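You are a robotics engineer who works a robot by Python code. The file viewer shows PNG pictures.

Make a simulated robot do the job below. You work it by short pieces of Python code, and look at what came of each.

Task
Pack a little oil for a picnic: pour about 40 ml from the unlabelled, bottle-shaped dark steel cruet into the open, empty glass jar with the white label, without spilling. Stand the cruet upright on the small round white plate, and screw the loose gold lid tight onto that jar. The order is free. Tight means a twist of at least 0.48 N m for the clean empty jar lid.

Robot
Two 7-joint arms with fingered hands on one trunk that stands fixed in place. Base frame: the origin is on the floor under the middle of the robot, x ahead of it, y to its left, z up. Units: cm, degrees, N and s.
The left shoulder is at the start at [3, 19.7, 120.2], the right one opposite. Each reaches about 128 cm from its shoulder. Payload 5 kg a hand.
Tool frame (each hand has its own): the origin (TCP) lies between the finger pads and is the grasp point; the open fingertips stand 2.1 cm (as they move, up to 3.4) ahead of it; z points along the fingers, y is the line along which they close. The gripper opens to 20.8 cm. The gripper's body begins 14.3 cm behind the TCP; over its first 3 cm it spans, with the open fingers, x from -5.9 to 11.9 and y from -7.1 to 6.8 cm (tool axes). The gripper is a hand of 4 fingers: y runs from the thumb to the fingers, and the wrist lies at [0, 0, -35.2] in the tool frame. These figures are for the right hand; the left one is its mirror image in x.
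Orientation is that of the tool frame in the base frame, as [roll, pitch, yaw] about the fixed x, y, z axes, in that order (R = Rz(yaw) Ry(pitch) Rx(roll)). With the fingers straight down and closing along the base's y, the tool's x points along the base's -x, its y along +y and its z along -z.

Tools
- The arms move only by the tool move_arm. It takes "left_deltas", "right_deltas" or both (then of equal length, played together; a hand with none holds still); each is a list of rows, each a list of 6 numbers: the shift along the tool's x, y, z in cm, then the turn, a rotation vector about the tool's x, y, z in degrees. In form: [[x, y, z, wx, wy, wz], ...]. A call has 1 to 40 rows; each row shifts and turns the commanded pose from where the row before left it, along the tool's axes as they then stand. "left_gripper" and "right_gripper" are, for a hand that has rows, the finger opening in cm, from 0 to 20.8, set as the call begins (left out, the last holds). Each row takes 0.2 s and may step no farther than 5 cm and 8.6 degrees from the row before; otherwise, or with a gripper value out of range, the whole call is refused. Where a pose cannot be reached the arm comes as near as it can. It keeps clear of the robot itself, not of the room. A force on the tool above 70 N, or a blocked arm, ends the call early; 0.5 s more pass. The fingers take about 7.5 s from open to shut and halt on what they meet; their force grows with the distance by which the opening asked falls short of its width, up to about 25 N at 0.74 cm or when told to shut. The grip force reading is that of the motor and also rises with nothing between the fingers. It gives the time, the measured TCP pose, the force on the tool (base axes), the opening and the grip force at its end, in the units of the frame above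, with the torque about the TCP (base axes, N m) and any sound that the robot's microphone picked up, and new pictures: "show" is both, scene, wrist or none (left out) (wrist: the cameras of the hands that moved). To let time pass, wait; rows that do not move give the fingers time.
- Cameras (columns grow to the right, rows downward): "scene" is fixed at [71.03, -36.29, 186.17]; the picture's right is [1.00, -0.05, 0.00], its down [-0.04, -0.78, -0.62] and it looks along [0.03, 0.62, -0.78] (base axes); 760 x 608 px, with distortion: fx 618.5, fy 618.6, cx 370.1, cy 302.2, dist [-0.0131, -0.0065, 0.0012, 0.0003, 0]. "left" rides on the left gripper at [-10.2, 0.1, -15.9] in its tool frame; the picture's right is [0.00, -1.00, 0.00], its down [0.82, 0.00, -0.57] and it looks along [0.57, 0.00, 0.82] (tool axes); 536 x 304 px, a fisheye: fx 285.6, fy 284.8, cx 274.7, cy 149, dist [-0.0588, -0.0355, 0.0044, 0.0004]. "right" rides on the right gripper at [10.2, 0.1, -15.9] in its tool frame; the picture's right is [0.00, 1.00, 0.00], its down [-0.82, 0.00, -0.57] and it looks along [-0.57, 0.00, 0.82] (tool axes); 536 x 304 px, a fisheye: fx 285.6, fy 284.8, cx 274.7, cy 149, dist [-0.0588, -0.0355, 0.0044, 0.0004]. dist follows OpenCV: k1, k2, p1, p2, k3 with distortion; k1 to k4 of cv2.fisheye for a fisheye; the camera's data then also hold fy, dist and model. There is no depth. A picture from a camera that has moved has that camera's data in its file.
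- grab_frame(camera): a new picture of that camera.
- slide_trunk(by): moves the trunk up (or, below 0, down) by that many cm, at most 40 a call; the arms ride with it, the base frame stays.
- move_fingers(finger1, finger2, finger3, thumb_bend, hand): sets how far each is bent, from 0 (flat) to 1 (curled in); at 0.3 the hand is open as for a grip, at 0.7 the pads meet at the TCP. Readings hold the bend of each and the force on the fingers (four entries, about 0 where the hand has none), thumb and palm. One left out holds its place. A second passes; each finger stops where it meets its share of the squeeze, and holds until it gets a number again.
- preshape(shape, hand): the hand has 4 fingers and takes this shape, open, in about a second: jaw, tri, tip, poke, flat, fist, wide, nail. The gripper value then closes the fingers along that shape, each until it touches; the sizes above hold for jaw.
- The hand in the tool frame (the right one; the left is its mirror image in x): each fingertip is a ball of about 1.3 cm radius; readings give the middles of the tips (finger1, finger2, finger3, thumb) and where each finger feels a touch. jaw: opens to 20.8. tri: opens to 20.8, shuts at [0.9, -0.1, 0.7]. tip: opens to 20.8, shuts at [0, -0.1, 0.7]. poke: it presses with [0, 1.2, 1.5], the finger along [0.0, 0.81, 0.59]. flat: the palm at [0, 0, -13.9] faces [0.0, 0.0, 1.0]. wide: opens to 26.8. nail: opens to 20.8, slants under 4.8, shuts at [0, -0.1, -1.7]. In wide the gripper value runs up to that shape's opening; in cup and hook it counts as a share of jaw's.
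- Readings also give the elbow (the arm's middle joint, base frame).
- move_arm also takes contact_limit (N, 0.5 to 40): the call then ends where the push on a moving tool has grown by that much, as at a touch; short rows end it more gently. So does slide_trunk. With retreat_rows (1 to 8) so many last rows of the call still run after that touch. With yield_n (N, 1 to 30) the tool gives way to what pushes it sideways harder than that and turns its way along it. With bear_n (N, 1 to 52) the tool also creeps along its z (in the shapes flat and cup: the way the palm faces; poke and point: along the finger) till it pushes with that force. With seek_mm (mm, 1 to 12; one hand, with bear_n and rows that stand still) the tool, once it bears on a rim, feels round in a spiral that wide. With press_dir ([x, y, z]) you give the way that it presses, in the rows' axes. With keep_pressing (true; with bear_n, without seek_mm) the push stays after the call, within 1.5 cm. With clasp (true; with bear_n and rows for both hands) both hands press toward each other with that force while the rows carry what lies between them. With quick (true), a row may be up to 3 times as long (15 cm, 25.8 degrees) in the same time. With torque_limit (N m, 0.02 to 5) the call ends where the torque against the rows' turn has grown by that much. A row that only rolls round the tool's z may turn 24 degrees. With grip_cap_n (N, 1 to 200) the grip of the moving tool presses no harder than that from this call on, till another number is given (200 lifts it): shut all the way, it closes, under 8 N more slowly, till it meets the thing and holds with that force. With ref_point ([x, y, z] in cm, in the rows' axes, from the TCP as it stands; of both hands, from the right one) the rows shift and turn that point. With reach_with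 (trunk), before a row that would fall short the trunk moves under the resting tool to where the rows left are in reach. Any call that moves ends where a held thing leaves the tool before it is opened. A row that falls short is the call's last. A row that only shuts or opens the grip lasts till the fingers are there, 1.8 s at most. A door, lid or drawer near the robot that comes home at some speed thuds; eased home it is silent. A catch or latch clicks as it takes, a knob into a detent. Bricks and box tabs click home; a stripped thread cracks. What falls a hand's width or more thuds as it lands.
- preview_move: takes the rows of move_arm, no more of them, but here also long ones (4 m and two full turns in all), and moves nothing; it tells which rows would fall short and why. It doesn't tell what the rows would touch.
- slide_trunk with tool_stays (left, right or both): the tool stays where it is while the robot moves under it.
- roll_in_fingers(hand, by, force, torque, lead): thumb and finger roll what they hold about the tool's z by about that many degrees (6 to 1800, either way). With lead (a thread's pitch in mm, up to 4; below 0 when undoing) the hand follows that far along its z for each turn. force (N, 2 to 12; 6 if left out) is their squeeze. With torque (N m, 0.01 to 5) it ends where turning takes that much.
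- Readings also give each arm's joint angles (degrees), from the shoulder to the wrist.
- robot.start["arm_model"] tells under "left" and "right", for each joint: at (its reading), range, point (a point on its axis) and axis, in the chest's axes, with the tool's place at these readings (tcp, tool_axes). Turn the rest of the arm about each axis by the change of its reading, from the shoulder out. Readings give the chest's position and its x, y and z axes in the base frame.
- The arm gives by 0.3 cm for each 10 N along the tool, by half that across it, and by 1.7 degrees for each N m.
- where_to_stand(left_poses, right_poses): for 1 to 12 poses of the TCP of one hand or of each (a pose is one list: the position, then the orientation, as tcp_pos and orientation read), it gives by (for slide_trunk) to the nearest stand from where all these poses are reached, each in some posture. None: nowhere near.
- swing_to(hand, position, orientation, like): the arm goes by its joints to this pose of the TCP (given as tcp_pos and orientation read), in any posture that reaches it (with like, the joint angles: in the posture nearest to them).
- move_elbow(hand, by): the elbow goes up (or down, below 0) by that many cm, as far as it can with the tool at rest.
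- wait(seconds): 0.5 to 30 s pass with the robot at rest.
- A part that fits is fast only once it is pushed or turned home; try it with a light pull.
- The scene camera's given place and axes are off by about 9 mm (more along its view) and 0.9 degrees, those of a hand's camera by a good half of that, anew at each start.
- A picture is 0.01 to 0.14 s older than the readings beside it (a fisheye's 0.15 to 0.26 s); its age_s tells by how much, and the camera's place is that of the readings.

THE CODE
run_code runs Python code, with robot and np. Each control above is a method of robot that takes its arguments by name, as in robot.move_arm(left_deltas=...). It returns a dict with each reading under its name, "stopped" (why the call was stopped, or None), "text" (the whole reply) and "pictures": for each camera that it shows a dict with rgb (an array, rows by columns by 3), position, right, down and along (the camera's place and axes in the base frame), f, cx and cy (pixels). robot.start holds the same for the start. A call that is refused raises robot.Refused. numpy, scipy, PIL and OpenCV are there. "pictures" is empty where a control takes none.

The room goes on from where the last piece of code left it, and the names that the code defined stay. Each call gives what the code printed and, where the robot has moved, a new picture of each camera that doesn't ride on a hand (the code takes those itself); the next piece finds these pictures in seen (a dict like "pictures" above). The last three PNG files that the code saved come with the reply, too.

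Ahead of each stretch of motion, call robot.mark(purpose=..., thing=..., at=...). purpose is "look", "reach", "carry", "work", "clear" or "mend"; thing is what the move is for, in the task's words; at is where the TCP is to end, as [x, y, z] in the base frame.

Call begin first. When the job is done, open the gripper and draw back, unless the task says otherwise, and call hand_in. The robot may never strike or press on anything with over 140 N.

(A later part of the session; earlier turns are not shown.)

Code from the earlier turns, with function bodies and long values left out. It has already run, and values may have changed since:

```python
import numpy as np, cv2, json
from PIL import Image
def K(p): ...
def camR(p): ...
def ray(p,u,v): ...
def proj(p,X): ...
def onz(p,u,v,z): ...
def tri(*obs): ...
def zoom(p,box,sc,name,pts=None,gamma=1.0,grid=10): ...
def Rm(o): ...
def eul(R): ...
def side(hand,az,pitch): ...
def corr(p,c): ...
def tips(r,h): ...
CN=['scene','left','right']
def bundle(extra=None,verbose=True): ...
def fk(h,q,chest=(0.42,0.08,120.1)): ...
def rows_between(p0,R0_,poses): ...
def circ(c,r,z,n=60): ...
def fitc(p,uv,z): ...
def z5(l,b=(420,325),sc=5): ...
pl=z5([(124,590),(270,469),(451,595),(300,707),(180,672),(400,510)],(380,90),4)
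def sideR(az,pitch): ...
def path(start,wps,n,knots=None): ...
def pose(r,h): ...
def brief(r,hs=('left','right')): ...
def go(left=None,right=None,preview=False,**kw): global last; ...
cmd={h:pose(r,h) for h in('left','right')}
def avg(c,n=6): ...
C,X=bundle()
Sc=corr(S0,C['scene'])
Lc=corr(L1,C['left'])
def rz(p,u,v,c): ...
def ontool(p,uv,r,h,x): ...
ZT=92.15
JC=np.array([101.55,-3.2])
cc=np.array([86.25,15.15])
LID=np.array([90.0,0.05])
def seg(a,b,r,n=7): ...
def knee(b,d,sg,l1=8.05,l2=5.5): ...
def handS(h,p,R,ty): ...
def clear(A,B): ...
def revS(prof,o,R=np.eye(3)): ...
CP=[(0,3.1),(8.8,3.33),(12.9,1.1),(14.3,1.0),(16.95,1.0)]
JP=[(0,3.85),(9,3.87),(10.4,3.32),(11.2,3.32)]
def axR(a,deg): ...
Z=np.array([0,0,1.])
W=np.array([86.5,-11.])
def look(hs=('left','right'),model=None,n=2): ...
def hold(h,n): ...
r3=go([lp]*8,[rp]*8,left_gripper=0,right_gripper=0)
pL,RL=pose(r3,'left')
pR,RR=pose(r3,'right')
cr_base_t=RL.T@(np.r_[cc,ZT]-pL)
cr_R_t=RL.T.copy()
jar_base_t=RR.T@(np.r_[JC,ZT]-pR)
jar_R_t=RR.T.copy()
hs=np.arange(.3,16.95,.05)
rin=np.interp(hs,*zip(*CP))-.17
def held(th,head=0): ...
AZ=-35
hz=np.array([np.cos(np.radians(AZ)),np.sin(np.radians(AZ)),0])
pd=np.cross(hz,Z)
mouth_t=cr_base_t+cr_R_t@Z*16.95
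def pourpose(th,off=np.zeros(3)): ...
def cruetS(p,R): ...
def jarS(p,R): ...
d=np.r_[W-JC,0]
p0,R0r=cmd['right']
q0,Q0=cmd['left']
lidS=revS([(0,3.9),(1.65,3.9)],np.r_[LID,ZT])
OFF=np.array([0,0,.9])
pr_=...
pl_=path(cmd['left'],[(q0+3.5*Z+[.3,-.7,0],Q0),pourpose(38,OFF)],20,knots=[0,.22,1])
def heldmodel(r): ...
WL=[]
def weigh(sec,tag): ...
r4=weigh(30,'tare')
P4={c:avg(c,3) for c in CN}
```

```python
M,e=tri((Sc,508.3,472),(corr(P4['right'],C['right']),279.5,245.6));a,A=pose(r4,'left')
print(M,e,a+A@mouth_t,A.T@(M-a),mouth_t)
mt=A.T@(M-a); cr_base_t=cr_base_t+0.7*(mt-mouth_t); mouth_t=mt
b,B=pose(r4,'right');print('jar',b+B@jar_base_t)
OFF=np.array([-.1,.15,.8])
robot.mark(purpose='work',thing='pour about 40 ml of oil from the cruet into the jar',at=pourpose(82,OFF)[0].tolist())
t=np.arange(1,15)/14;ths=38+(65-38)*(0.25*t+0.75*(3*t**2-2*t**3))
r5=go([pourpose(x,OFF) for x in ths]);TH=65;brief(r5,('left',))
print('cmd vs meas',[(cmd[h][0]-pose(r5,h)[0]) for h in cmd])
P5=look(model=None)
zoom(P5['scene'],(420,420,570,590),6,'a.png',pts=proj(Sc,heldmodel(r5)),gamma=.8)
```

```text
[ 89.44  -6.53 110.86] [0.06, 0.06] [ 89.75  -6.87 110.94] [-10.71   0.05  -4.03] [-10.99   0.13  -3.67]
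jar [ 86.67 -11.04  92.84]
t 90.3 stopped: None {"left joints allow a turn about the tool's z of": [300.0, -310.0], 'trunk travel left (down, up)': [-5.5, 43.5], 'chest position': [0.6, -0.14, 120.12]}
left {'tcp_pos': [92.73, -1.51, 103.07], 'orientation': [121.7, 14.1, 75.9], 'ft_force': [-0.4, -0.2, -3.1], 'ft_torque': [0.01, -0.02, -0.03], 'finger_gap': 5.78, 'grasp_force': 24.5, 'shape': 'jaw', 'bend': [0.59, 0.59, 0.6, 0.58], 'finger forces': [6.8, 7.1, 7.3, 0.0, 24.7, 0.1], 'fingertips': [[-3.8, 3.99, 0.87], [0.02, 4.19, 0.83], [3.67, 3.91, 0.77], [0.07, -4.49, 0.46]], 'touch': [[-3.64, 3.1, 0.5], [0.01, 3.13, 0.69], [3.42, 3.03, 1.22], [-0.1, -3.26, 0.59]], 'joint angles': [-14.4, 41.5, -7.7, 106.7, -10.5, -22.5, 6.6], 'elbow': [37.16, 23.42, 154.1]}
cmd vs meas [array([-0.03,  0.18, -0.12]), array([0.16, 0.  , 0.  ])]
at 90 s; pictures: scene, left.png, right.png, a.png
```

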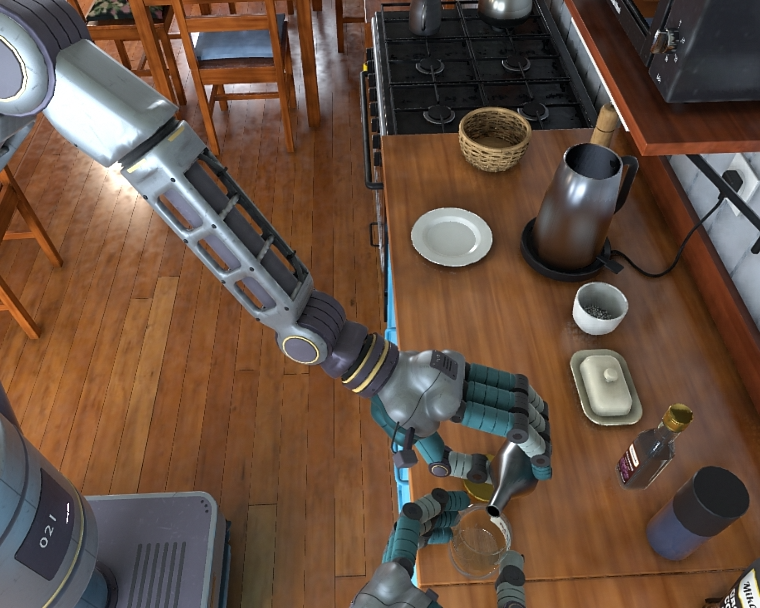

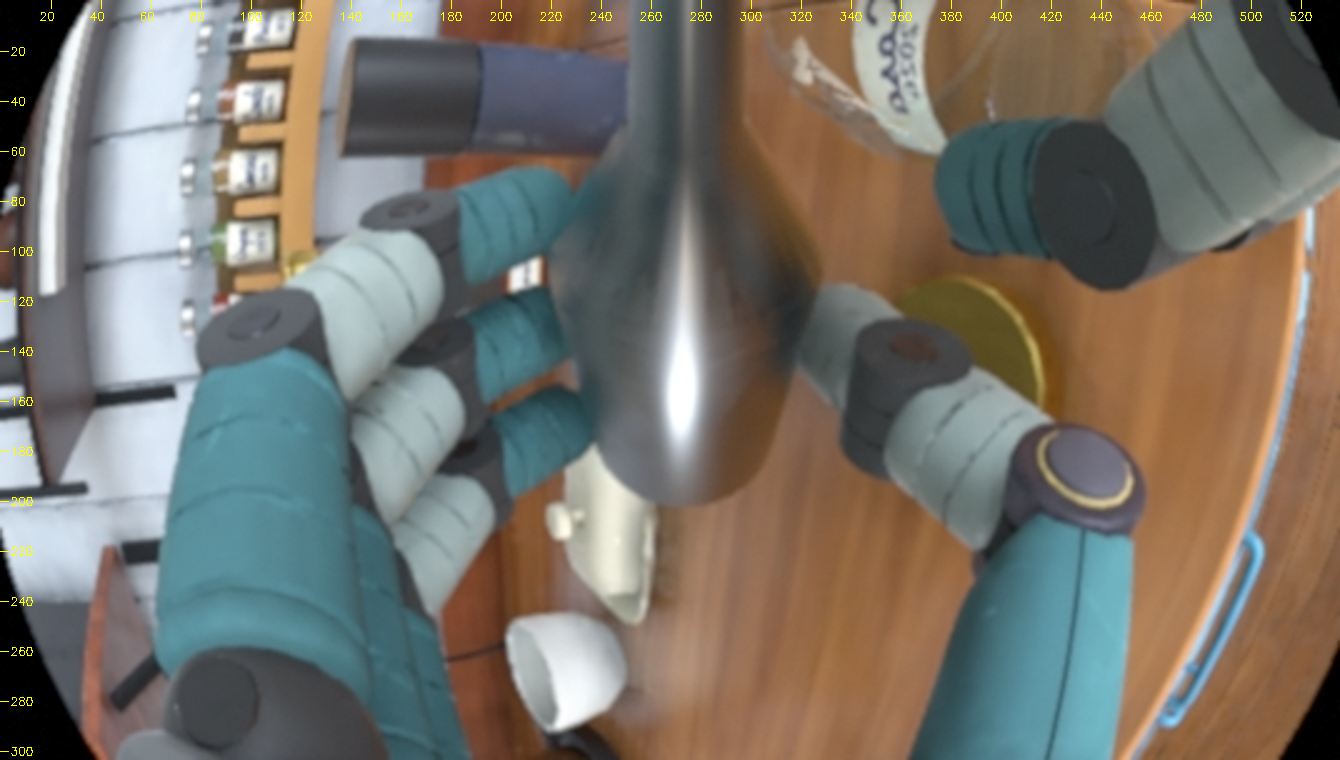

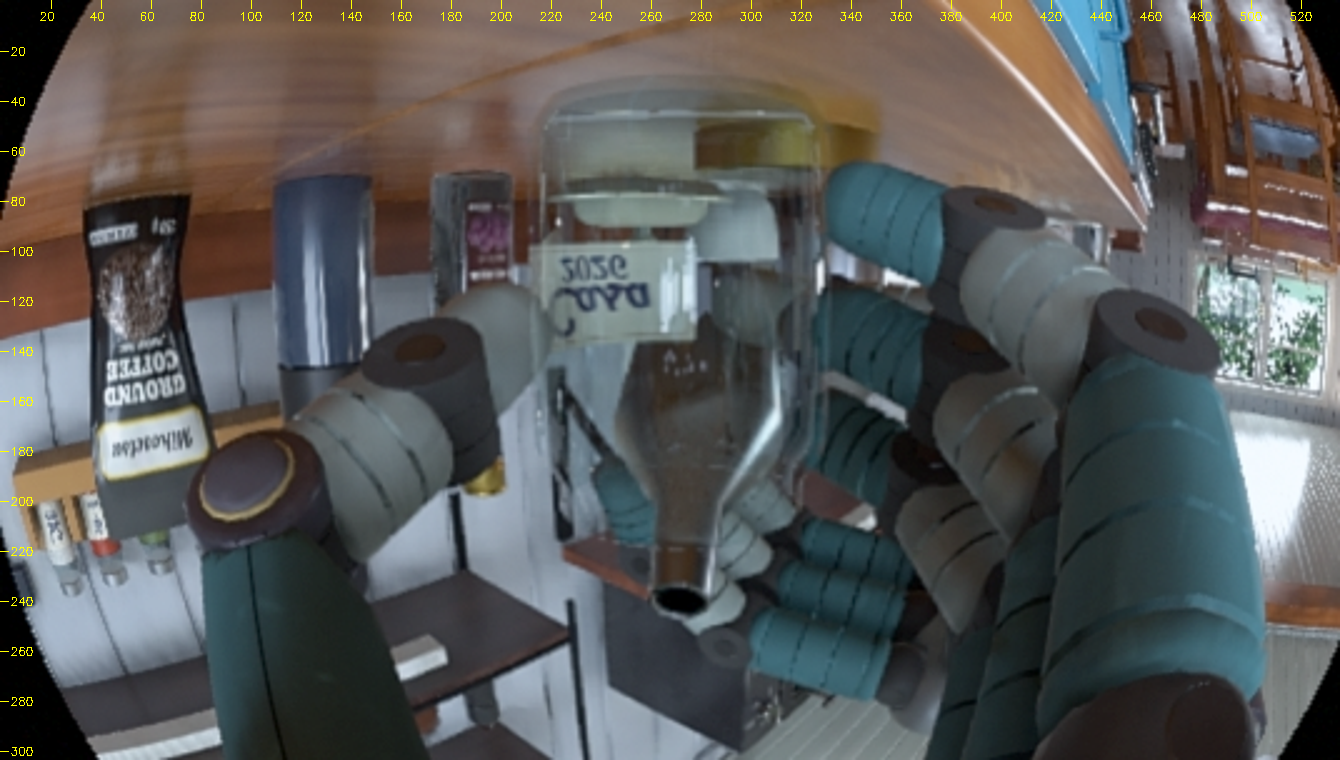

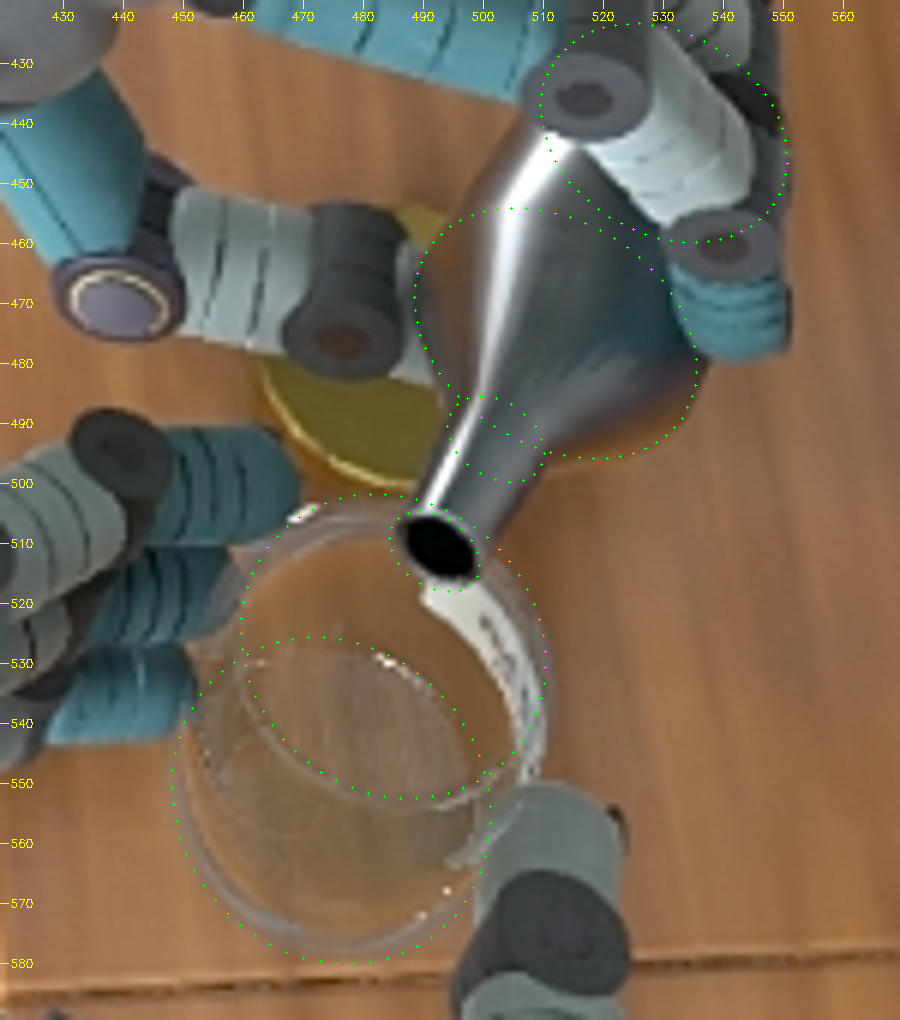

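```python
EMPTY=avg('right',4)
def yel(a):
    a=cv2.GaussianBlur(a.astype(np.float32),(0,0),.8);return ((a[...,0]+a[...,1])/2-a[...,2])/(a.mean(2)+20)*100
Y0=yel(EMPTY['rgb'])
def oil(p):
    D=yel(p['rgb'])-Y0
    return float(D[82:132,258:277].mean(0).max()),float(D[55:95,258:290].mean(0).max()),float(D[38:50,235:275].mean())
def tilt(r): return float(np.degrees(np.arccos((pose(r,'left')[1]@cr_R_t@Z)[2])))
OFF=OFF+0.2*pd; LOG=[]
def step(to,n=3):
    global TH
    r=go([pourpose(x,OFF) for x in np.linspace(TH,to,n+1)[1:]],show='wrist');TH=to
    p=robot.grab_frame(camera='right')['pictures']['right'];o=oil(p);LOG.append((r['clock'],TH,tilt(r),p))
    print(r['clock'],TH,round(tilt(r),2),np.round(o,1),r['left_ft_force'],r['stopped']);return r,p,o
while TH<84:
    r,p,o=step(TH+(2 if TH<73 else 1))
    if max(o)>5 or r['stopped']: break
zoom(p,(170,10,380,280),4,'a.png',gamma=.8)
```

```text
91.4 67 67.03 [ 0.6  0.4 -0.1] [0.0, -0.7, -3.2] None
92.4 69 69.19 [ 0.   0.3 -0.2] [0.1, -0.2, -3.1] None
93.4 71 70.95 [ 0.3  0.3 -0.1] [0.2, -0.1, -2.2] None
94.2 73 72.96 [ 0.2  0.1 -0. ] [0.2, -0.4, -2.7] None
95.4 74 74.05 [ 0.2  0.6 -0.2] [0.3, -1.1, -2.4] None
96.4 75 75.03 [ 0.2  0.3 -0.1] [0.6, 0.0, -3.7] None
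97.1 76 76.19 [ 0.2  0.2 -0.2] [-0.6, 0.2, -2.9] None
98.1 77 76.84 [ 0.2  0.1 -0.1] [0.2, 0.9, -3.0] None
99.2 78 78.17 [ 0.6  1.4 -0. ] [0.0, -0.3, -3.0] None
100.2 79 79.3 [ 0.3  0.1 -0.1] [0.0, 0.0, -3.6] None
101.7 80 79.71 [ 0.2  0.5 -0. ] [0.2, -0.4, -2.8] None
103.2 81 81.07 [ 0.4  0.2 -0.2] [-0.3, -0.4, -3.2] None
104.6 82 82.05 [ 0.3  0.5 -0.2] [0.4, -0.1, -2.5] None
106.0 83 83.06 [ 0.4  0.3 -0.1] [0.0, 0.4, -2.7] None
107.5 84 84.08 [ 0.2  0.4 -0.3] [-0.2, 0.4, -2.7] None
at 108 s; pictures: scene, a.png
```

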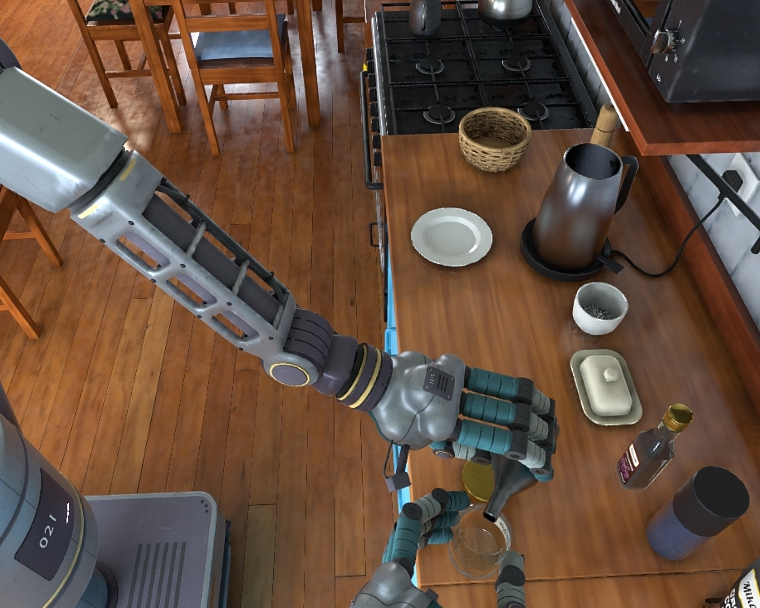

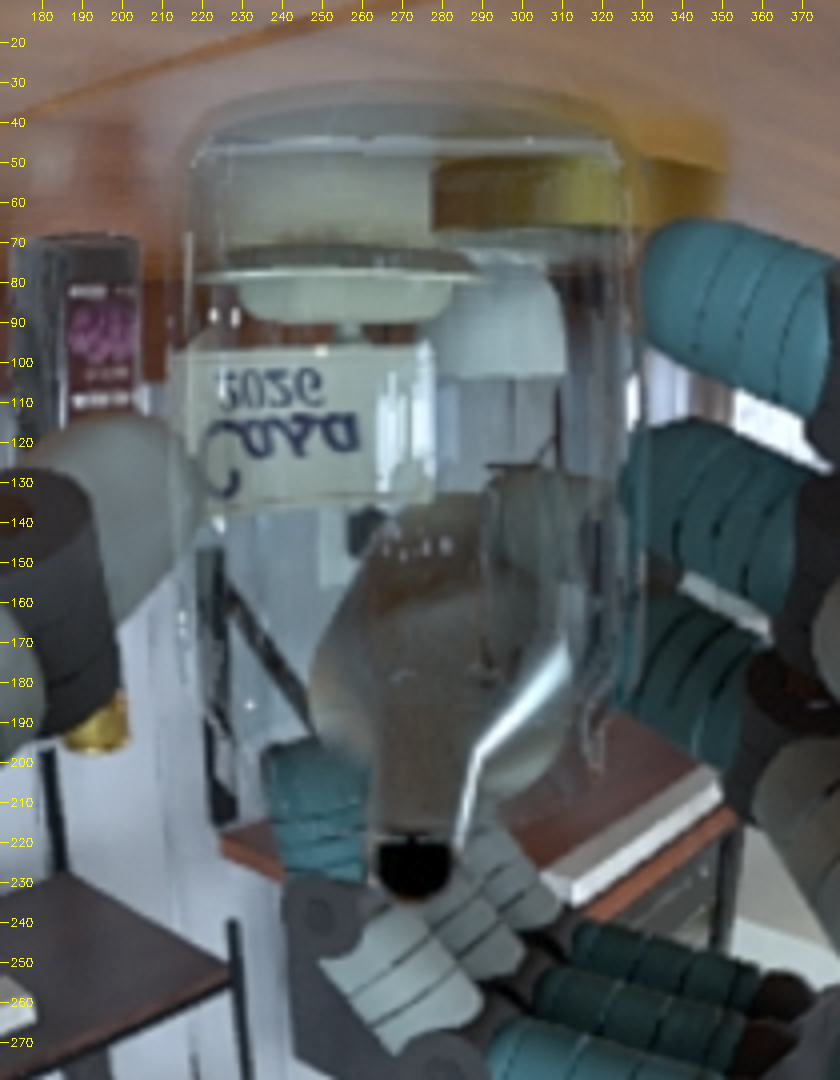

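```python
r=weigh(6,'at84')
if r['right_mean force'][2]-r['left_mean force'][2]>0.85:
    while TH<93:
        r,p,o=step(TH+1)
        if max(o)>4 or r['stopped']: break
zoom(p,(170,10,380,280),4,'a.png',gamma=.8)
```

```text
('at84', 6, [0.01, -0.04, -3.35], [0.03, -0.01, -2.26])
115.0 85 84.83 [ 0.2  0.3 -0. ] [-0.3, -0.5, -3.5] None
116.4 86 86.29 [ 0.4  0.3 -0.2] [0.3, -1.1, -3.2] None
117.9 87 86.92 [0.1 0.4 0.1] [0.6, 0.6, -3.4] None
119.3 88 88.18 [ 0.3  0.5 -0.1] [-0.6, -0.8, -3.0] None
121.0 89 89.1 [0.3 0.4 0.2] [-0.3, 0.0, -3.3] None
122.2 90 89.83 [2.  2.4 1.6] [-0.4, 0.3, -3.3] None
123.8 91 91.03 [ 2.8  1.8 13.3] [-0.5, 0.8, -3.4] None
at 124 s; pictures: scene, a.png
```

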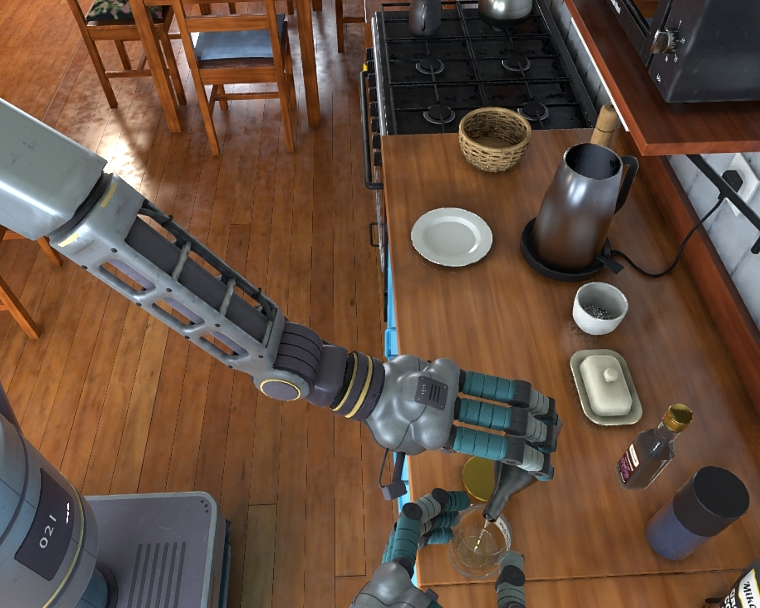

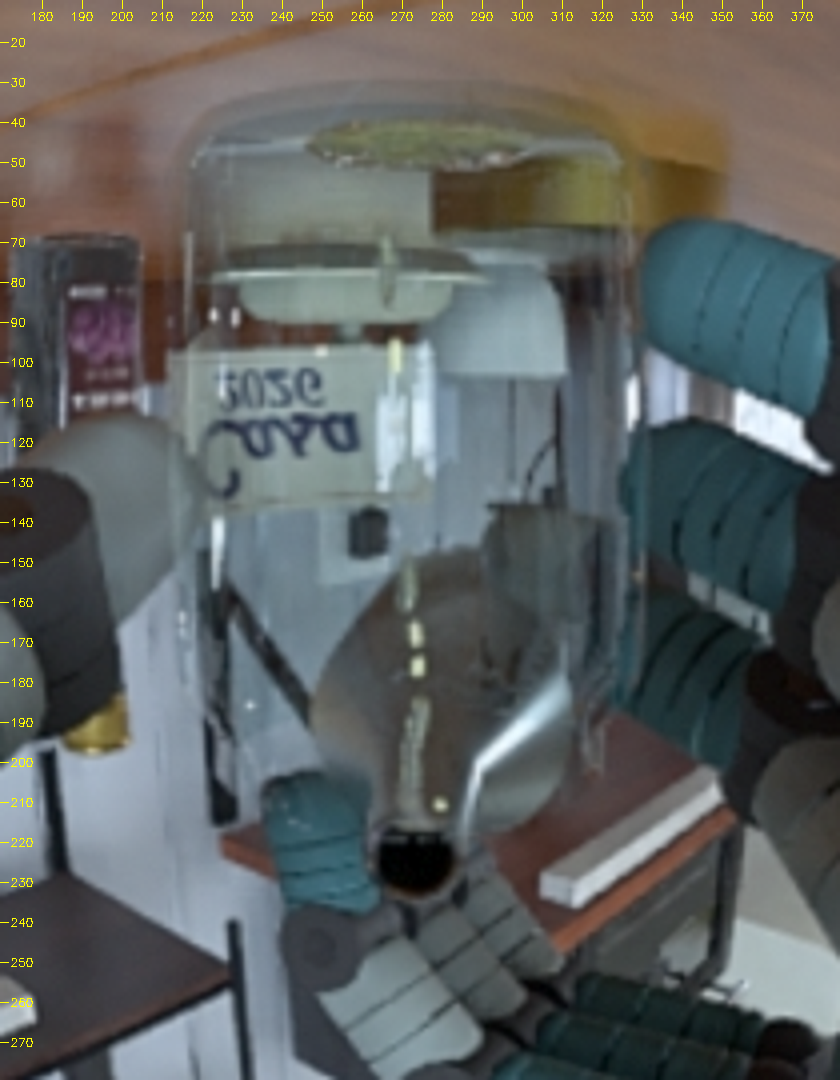

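```python
def strip(ps,name='b.png',box=(205,25,340,100),sc=4):
    ims=[np.array(Image.fromarray(q['rgb']).crop(box).resize(((box[2]-box[0])*sc,(box[3]-box[1])*sc),Image.BICUBIC)) for q in ps]
    if len(ims)%2: ims.append(ims[-1]*0)
    Image.fromarray(np.vstack([np.hstack(ims[i:i+2]) for i in range(0,len(ims),2)])).save(name)
r,p,o=step(92.5,5);ps=[p]
for i in range(3):
    r=weigh(1.5,'92.5');p=robot.grab_frame(camera='right')['pictures']['right'];ps.append(p)
    print((yel(p['rgb'])-Y0)[32:80,240:262].mean(1).round(0))
strip(ps);zoom(p,(170,10,380,280),4,'a.png',gamma=.8)
```

```text
129.3 92.5 92.32 [ 3.   1.9 24.9] [-0.3, 0.6, -2.4] None
('92.5', 1.5, [0.04, -0.05, -3.08], [-0.13, -0.05, -2.37])
[ 1.  1.  3.  7. 15. 25. 34. 36. 32. 26. 21. 17. 16. 16. 16. 18. 19. 19. 19. 18. 16. 15. 16. 16. 16. 16. 14. 10.  6.  2. -1. -3. -3. -2. -1. -1. -1. -0. -1.
 -0. -0.  0. -0. -0. -1. -0. -0. -0.]
('92.5', 1.5, [-0.12, -0.16, -2.77], [-0.03, 0.04, -2.47])
[ 1.  1.  3.  7. 16. 26. 34. 37. 35. 30. 25. 21. 18. 15. 13. 12. 12. 13. 16. 18. 20. 19. 17. 15. 15. 15. 14. 11.  7.  3. -0. -2. -3. -2. -2. -1. -1. -1. -1.
 -0. -0.  0.  0.  0. -0. -0. -0. -0.]
('92.5', 1.5, [-0.04, -0.16, -2.91], [0.05, 0.03, -2.46])
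[ 1.  1.  3.  8. 16. 27. 35. 39. 36. 31. 25. 22. 19. 16. 13. 11. 10. 11. 12. 15. 18. 19. 18. 17. 16. 14. 13. 11.  9.  5.  2. -1. -3. -3. -2. -1. -1. -1. -0.
 -0.  0.  0.  0. -0. -0. -0. -0. -0.]
at 135 s; pictures: scene, b.png, a.png
```

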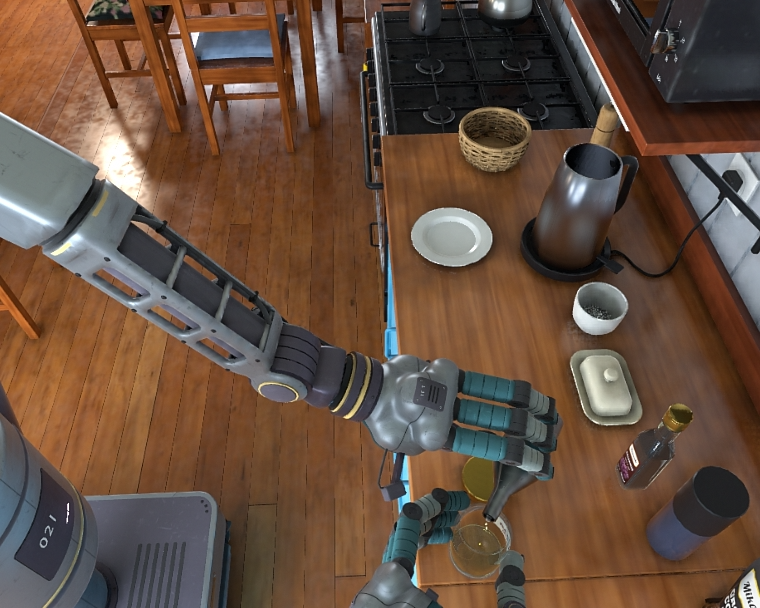

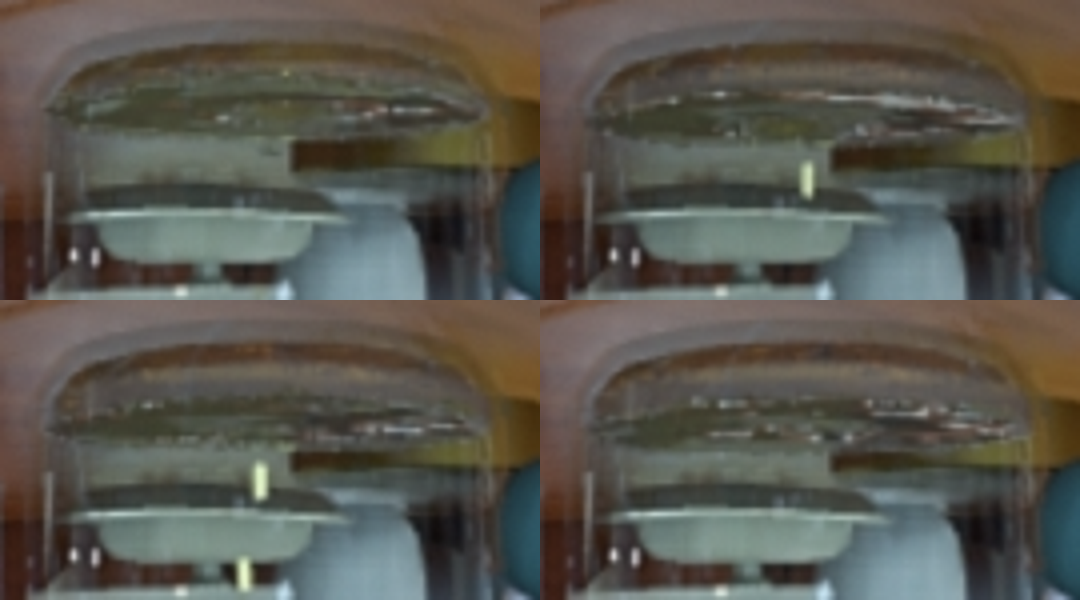

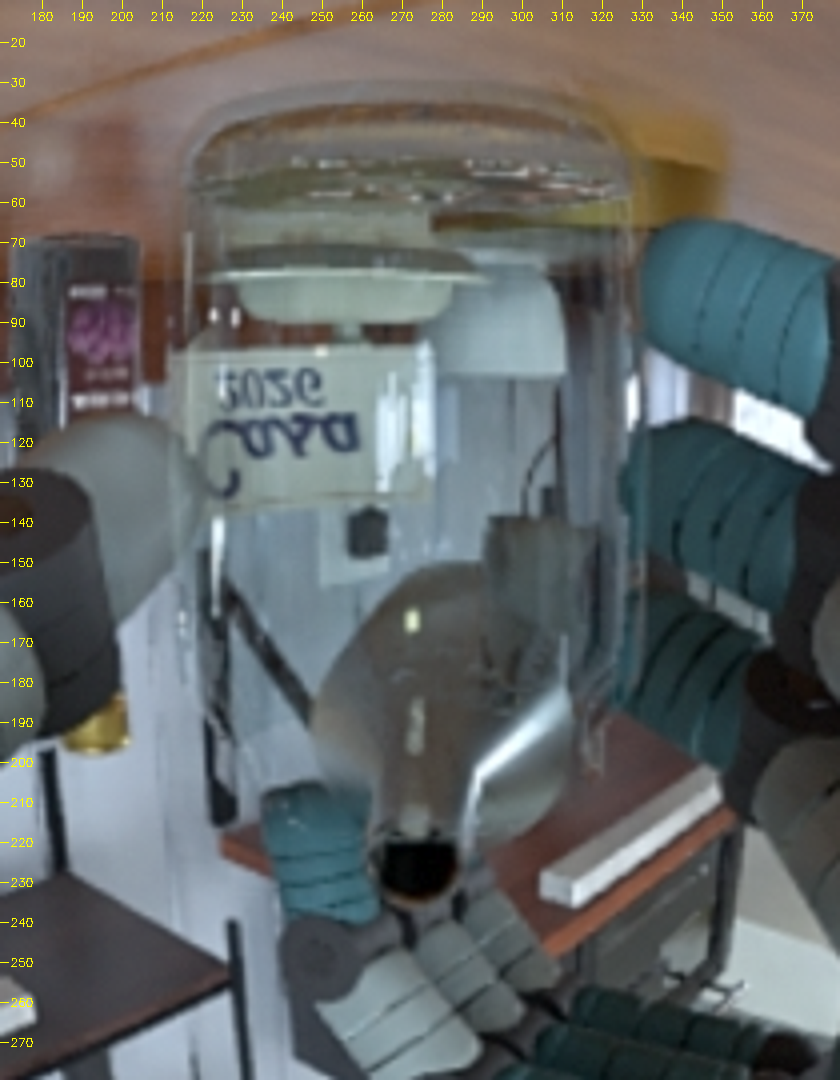

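```python
ps=[robot.grab_frame(camera='right')['pictures']['right']]
r=weigh(5,'92.5b');p=robot.grab_frame(camera='right')['pictures']['right'];ps.append(p)
b,B=pose(r,'right');jb3=b+B@jar_base_t;pc=corr(p,C['right'])
def hat(v,off):
    o,d=ray(pc,272,v);D=np.linalg.norm(jb3[:2]-o[:2])+off;return o[2]+d[2]/np.linalg.norm(d[:2])*D-jb3[2]
print([(v,round(hat(v,-3.6),2)) for v in (30,35.5,48,50,52,54,56)],[(v,round(hat(v,3.6),2)) for v in (52,60,62,64,66)],hat(35.5,-3.3),hat(44,0))
print([rz(pc,u,v,jb3[:2]) for u,v in[(216.5,58),(327,58),(213,58),(330.5,58)]],jb3)
strip(ps);zoom(p,(200,20,350,100),9,'c.png',gamma=.8);zoom(p,(170,10,380,280),4,'a.png',gamma=.8)
```

```text
('92.5b', 5, [0.06, 0.03, -2.97], [0.02, -0.01, -2.64])
[(30, np.float64(0.02)), (35.5, np.float64(0.34)), (48, np.float64(1.07)), (50, np.float64(1.18)), (52, np.float64(1.3)), (54, np.float64(1.41)), (56, np.float64(1.52))] [(52, np.float64(0.24)), (60, np.float64(0.9)), (62, np.float64(1.06)), (64, np.float64(1.23)), (66, np.float64(1.39))] 0.2820570213259117 0.2019243296428641
[(-3.58, 93.92), (3.76, 93.94), (-3.81, 93.92), (3.99, 93.94)] [ 86.58 -11.05  92.75]
at 144 s; pictures: scene, b.png, c.png, a.png
```

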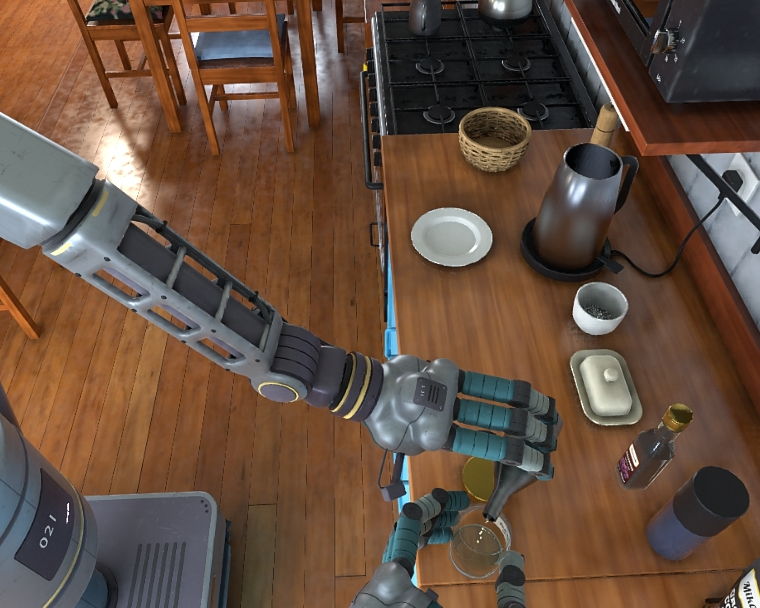

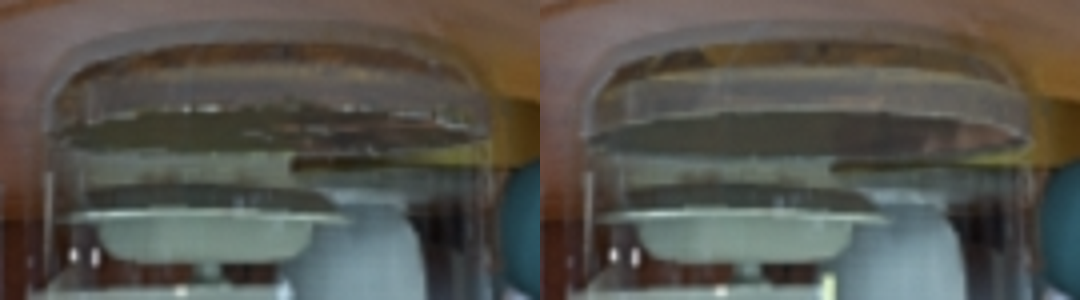

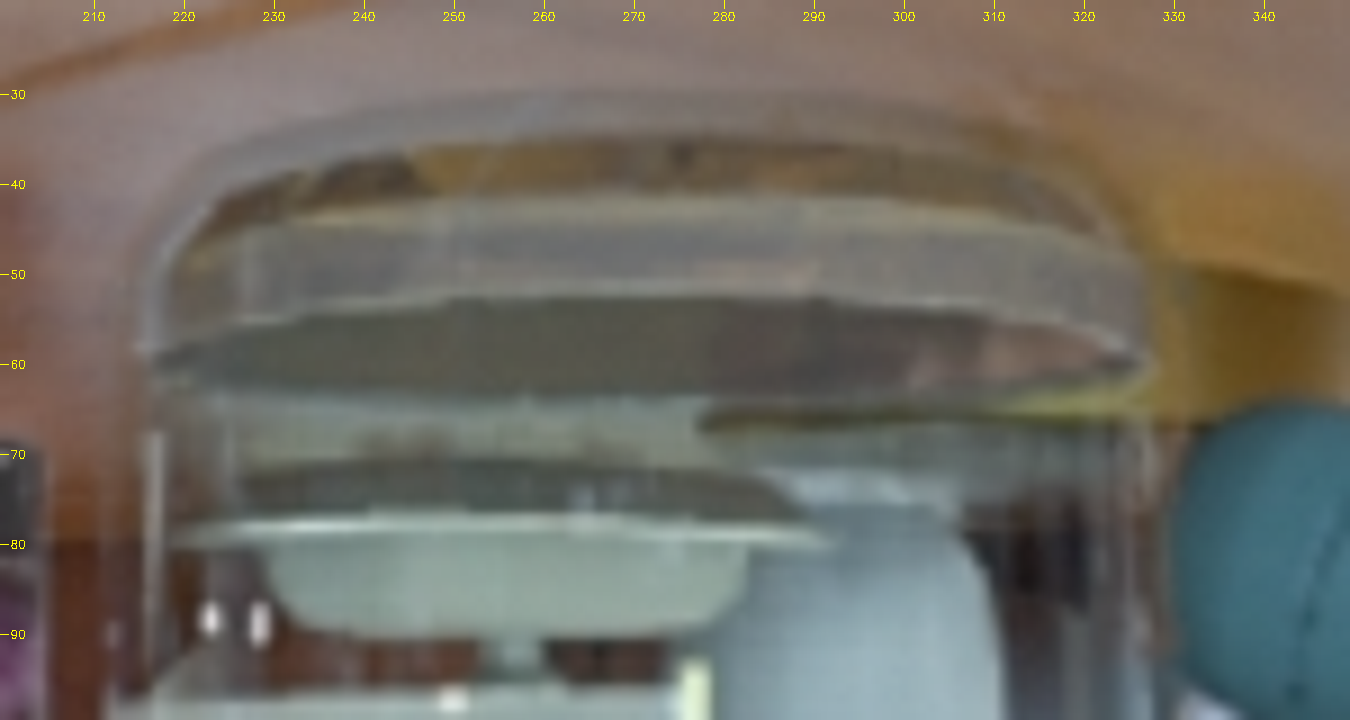

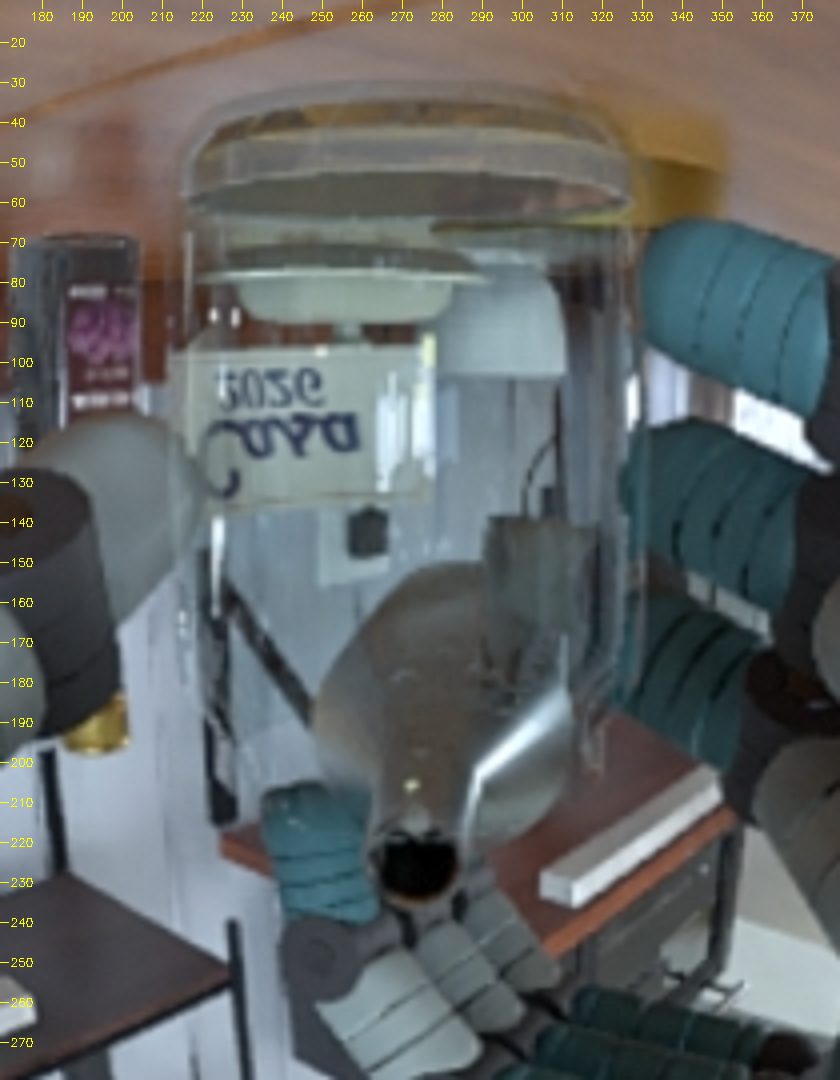

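```python
r,p,o=step(78,6)
r=weigh(30,'after')
p=avg('right',3)
zoom(p,(200,20,350,100),9,'c.png',gamma=.8)
print('ml by left',(3.28+r['left_mean force'][2])/9.81/.915*1000,'by right',(-2.19-r['right_mean force'][2])/9.81/.915*1000)
brief(r)
```

```text
146.3 78 78.33 [ 0.1  1.4 20.2] [-0.3, 0.2, -2.7] None
('after', 30, [0.01, 0.02, -2.92], [0.02, 0.03, -2.55])
ml by left 40.106281646362845 by right 40.106281646362845
t 176.4 stopped: None {'trunk travel left (down, up)': [-5.5, 43.5], 'chest position': [0.63, -0.13, 120.02]}
left {'tcp_pos': [92.87, -1.2, 104.59], 'orientation': [121.8, 0.2, 74.3], 'ft_force': [0.1, 0.0, -3.4], 'mean force': [0.01, 0.02, -2.92], 'ft_torque': [0.02, 0.01, 0.01], 'finger_gap': 5.76, 'grasp_force': 25.1, 'shape': 'jaw', 'bend': [0.59, 0.59, 0.6, 0.58], 'finger forces': [7.9, 7.3, 6.9, 0.1, 25.2, 0.0], 'fingertips': [[-3.8, 3.99, 0.87], [-0.06, 4.05, 0.77], [3.67, 3.91, 0.77], [0.03, -4.51, 0.6]], 'touch': [[-3.58, 2.97, 0.61], [-0.06, 3.11, 0.71], [3.51, 2.96, 1.25], [-0.1, -3.31, 0.62]], 'joint angles': [-29.4, 42.7, -22.8, 106.7, -3.0, -21.2, -2.7], 'elbow': [34.8, 16.0, 156.39]}
right {'tcp_pos': [86.07, -11.26, 99.13], 'orientation': [180.0, 65.9, -129.9], 'ft_force': [0.4, -0.2, -3.3], 'mean force': [0.02, 0.03, -2.55], 'ft_torque': [-0.02, 0.03, 0.01], 'finger_gap': 6.97, 'grasp_force': 25.2, 'shape': 'jaw', 'bend': [0.58, 0.57, 0.58, 0.56], 'finger forces': [8.7, 7.8, 7.6, 0.0, 25.2, 0.0], 'fingertips': [[3.69, 4.5, 0.74], [-0.01, 4.53, 0.79], [-3.68, 4.42, 0.83], [0.0, -5.21, 0.58]], 'touch': [[3.64, 3.52, 1.05], [0.0, 3.59, 0.75], [-3.11, 3.54, 0.39], [0.05, -4.0, 0.45]], 'joint angles': [57.5, 62.5, 62.6, 102.8, -25.1, 11.4, -152.4], 'elbow': [29.36, -59.03, 127.52]}
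at 176 s; pictures: scene, c.png
```

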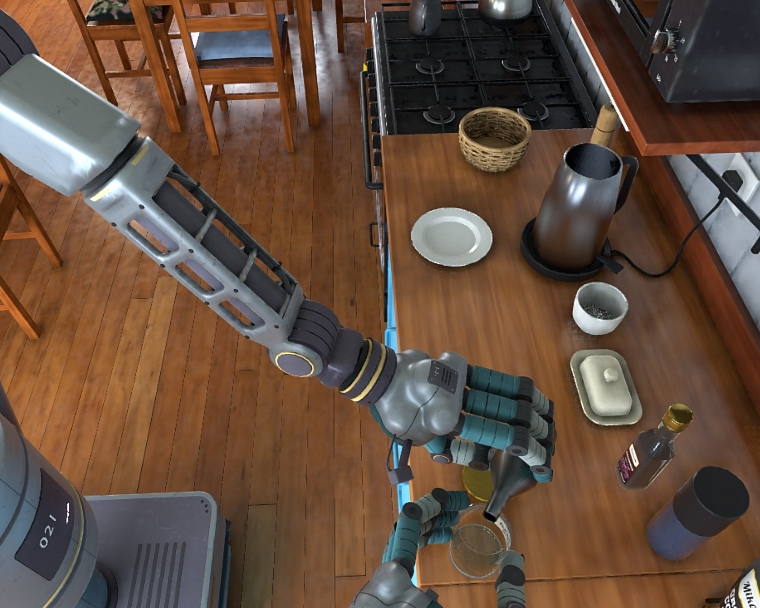

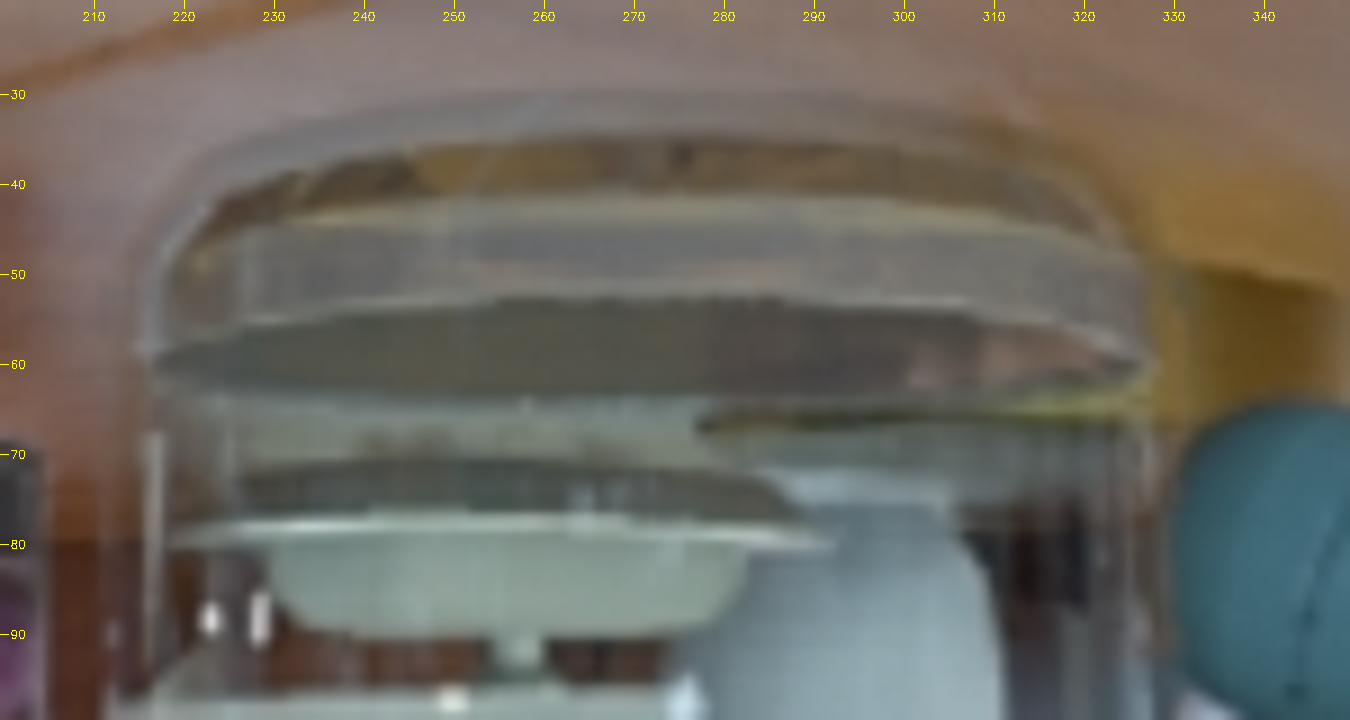

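```python
for z in (93.3,93.6,94): print(z,fitc(Sc,pl,z),fitc(Lc,[(52,121.3),(22,211.7),(5,190),(14,155),(33,129),(43,195)],z))
print(fitc(Sc,z5([(188,592),(280,527),(385,600),(295,663)],(380,90),4),92.6))
PL=np.array([90.9,52.9])
def cruet_at(xy,z,yaw):
    R=axR(Z,yaw)@cr_R_t.T;return np.r_[xy,z]-R@cr_base_t,R
w1=pourpose(55,OFF-2.0*pd+.8*Z)
w2=cruet_at((93,24),ZT+5.5,0)
w3=cruet_at(PL-[0,4],ZT+4.5,22)
w4=cruet_at(PL,ZT+2.4,25)
pl_=path(cmd['left'],[w1,w2,w3,w4],32,knots=[0,.17,.62,.9,1])
b,B=pose(r,'right');HH=handS('right',b,B,[4.56,4.53,4.42,5.2]);JJ=jarS(b,B)
for a,A in pl_[1::2]:
    LL=np.vstack([handS('left',a,A,[4.03,4.2,4.03,4.5]),cruetS(a,A)])
    print(a,'tilt',round(np.degrees(np.arccos(min(1,(A@cr_R_t@Z)[2])))),'hand',round(clear(LL,HH),1),'jar',round(clear(LL,JJ),1),'lid',round(clear(LL,lidS),1),'table',round((LL[:,2]-LL[:,3]).min()-ZT,1))
go(pl_,preview=True)
```

```text
93.3 (array([90.93, 52.95,  8.6 ]), np.float64(0.11470410849226376)) (array([91.27, 52.77,  8.74]), np.float64(0.32652870439332027))
93.6 (array([90.87, 52.66,  8.57]), np.float64(0.11433468980739825)) (array([90.87, 52.42,  8.62]), np.float64(0.32221278525378416))
94 (array([90.79, 52.27,  8.53]), np.float64(0.11384213175805868)) (array([90.33, 51.97,  8.47]), np.float64(0.3164582264357101))
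(array([91.  , 52.89,  5.07]), np.float64(0.09745750380929419))
[ 93.09  -0.97 104.26] tilt 75 hand 4.0 jar 1.4 lid 5.3 table 6.5
[ 93.34  -0.8  103.83] tilt 69 hand 4.4 jar 1.9 lid 4.8 table 6.1
[ 93.6   -0.41 103.36] tilt 62 hand 4.6 jar 2.7 lid 4.4 table 5.8
[ 93.71   0.24 103.15] tilt 54 hand 4.6 jar 4.1 lid 4.0 table 5.2
[ 93.66   1.98 103.14] tilt 45 hand 5.2 jar 6.2 lid 3.7 table 4.9
[ 93.52   5.34 103.14] tilt 36 hand 7.4 jar 9.0 lid 4.4 table 4.7
[ 93.3   10.11 103.14] tilt 25 hand 11.1 jar 13.0 lid 6.2 table 4.7
[ 93.02  15.79 103.13] tilt 15 hand 15.9 jar 18.0 lid 9.8 table 4.9
[ 92.7   21.77 103.13] tilt 4 hand 21.4 jar 23.4 lid 14.7 table 5.3
[ 92.26  28.03 103.09] tilt 0 hand 26.8 jar 28.8 lid 20.2 table 5.5
[ 91.49  35.82 102.9 ] tilt 0 hand 33.6 jar 35.6 lid 27.3 table 5.3
[ 90.8   42.98 102.6 ] tilt 0 hand 39.9 jar 41.9 lid 33.1 table 5.0
[ 90.46  47.94 102.23] tilt 0 hand 44.2 jar 46.1 lid 37.0 table 4.6
[ 90.45  50.6  101.6 ] tilt 0 hand 46.5 jar 48.4 lid 39.0 table 4.0
[ 90.45  52.11 100.65] tilt 0 hand 47.8 jar 49.7 lid 40.1 table 3.0
[ 90.45  52.84 100.02] tilt 0 hand 48.5 jar 50.3 lid 40.5 table 2.4
left_deltas max step 3.98 5.95
every row is in reach
left fingertips at the last pose, as now bent (base frame): [[92.6, 56.7, 103.4], [91.2, 56.8, 100.0], [89.8, 56.6, 96.6], [90.9, 48.2, 100.1]]
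at 176 s; pictures: scene
```

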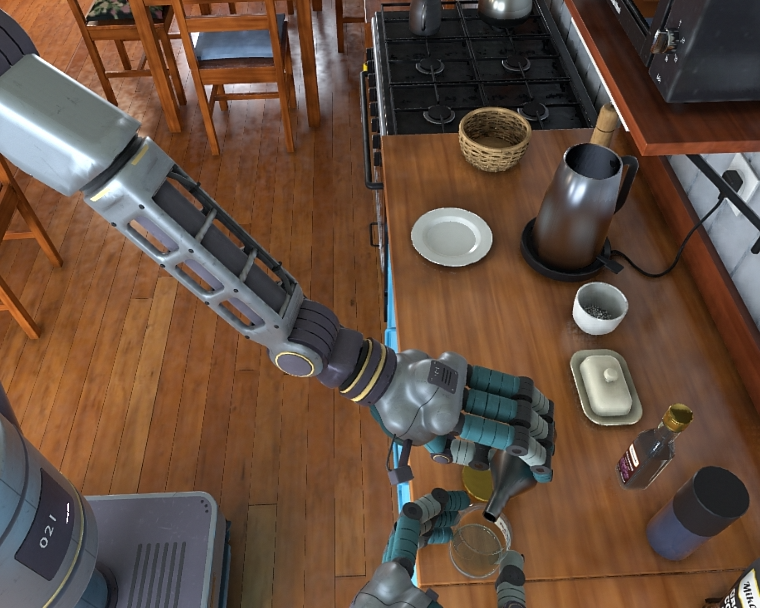

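```python
PL=np.array([90.9,52.5]);w3=cruet_at(PL-[0,4],ZT+4.5,22);w4=cruet_at(PL,ZT+2.2,25)
pl_=path(cmd['left'],[w1,w2,w3,w4],32,knots=[0,.17,.62,.9,1])
pr_=path(cmd['right'],[(cmd['right'][0]-.62*Z,cmd['right'][1])],10);pr_+=pr_[-1:]*22
robot.mark(purpose='carry',thing='cruet to the small round white plate',at=cruet_at(PL,ZT+.5,25)[0].tolist())
r6=go(pl_,pr_);brief(r6)
print('cmd vs meas',[(cmd[h][0]-pose(r6,h)[0]) for h in cmd],tilt(r6))
P6=look(model=np.vstack([heldmodel(r6),circ((90.87,52.6),8.6,93.6),circ((90.9,52.7),5.07,92.6)]))
zoom(P6['scene'],(340,120,540,290),5,'a.png',pts=proj(Sc,heldmodel(r6)),gamma=.8)
```

```text
t 184.0 stopped: None {"left joints allow a turn about the tool's z of": [360.0, -260.0], "right joints allow a turn about the tool's z of": [360.0, -60.0], 'trunk travel left (down, up)': [-5.5, 43.5], 'chest position': [0.59, -0.03, 119.93]}
left {'tcp_pos': [90.45, 52.26, 100.0], 'orientation': [179.7, 67.6, 179.3], 'ft_force': [-0.2, -0.4, -3.9], 'ft_torque': [0.02, -0.01, 0.05], 'finger_gap': 5.76, 'grasp_force': 25.3, 'shape': 'jaw', 'bend': [0.59, 0.59, 0.6, 0.58], 'finger forces': [8.1, 7.8, 7.5, 0.1, 24.1, 0.1], 'fingertips': [[-3.8, 3.99, 0.87], [-0.06, 4.05, 0.77], [3.67, 3.91, 0.77], [0.03, -4.51, 0.6]], 'touch': [[-3.59, 3.14, 0.45], [0.0, 3.2, 0.71], [3.49, 3.0, 1.16], [0.01, -3.32, 0.69]], 'joint angles': [60.1, 42.8, 39.5, 103.5, -23.5, -22.5, 58.5], 'elbow': [23.09, 58.19, 141.08]}
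right {'tcp_pos': [86.0, -11.16, 98.56], 'orientation': [-179.9, 65.8, -130.0], 'ft_force': [-0.1, 0.4, -2.4], 'ft_torque': [0.0, 0.02, -0.05], 'finger_gap': 6.97, 'grasp_force': 25.5, 'shape': 'jaw', 'bend': [0.58, 0.57, 0.58, 0.56], 'finger forces': [8.7, 7.9, 7.5, 0.0, 25.2, 0.1], 'fingertips': [[3.69, 4.5, 0.74], [-0.01, 4.53, 0.79], [-3.68, 4.42, 0.83], [0.0, -5.21, 0.58]], 'touch': [[3.55, 3.51, 1.02], [-0.05, 3.57, 0.83], [-3.18, 3.52, 0.49], [0.0, -3.96, 0.41]], 'joint angles': [57.7, 63.3, 62.5, 102.5, -25.5, 11.6, -152.7], 'elbow': [29.76, -59.31, 126.74]}
cmd vs meas [array([ 0.  ,  0.18, -0.18]), array([ 0.25, -0.11,  0.06])] 0.21391438455915893
at 184 s; pictures: scene, left.png, right.png, a.png
```

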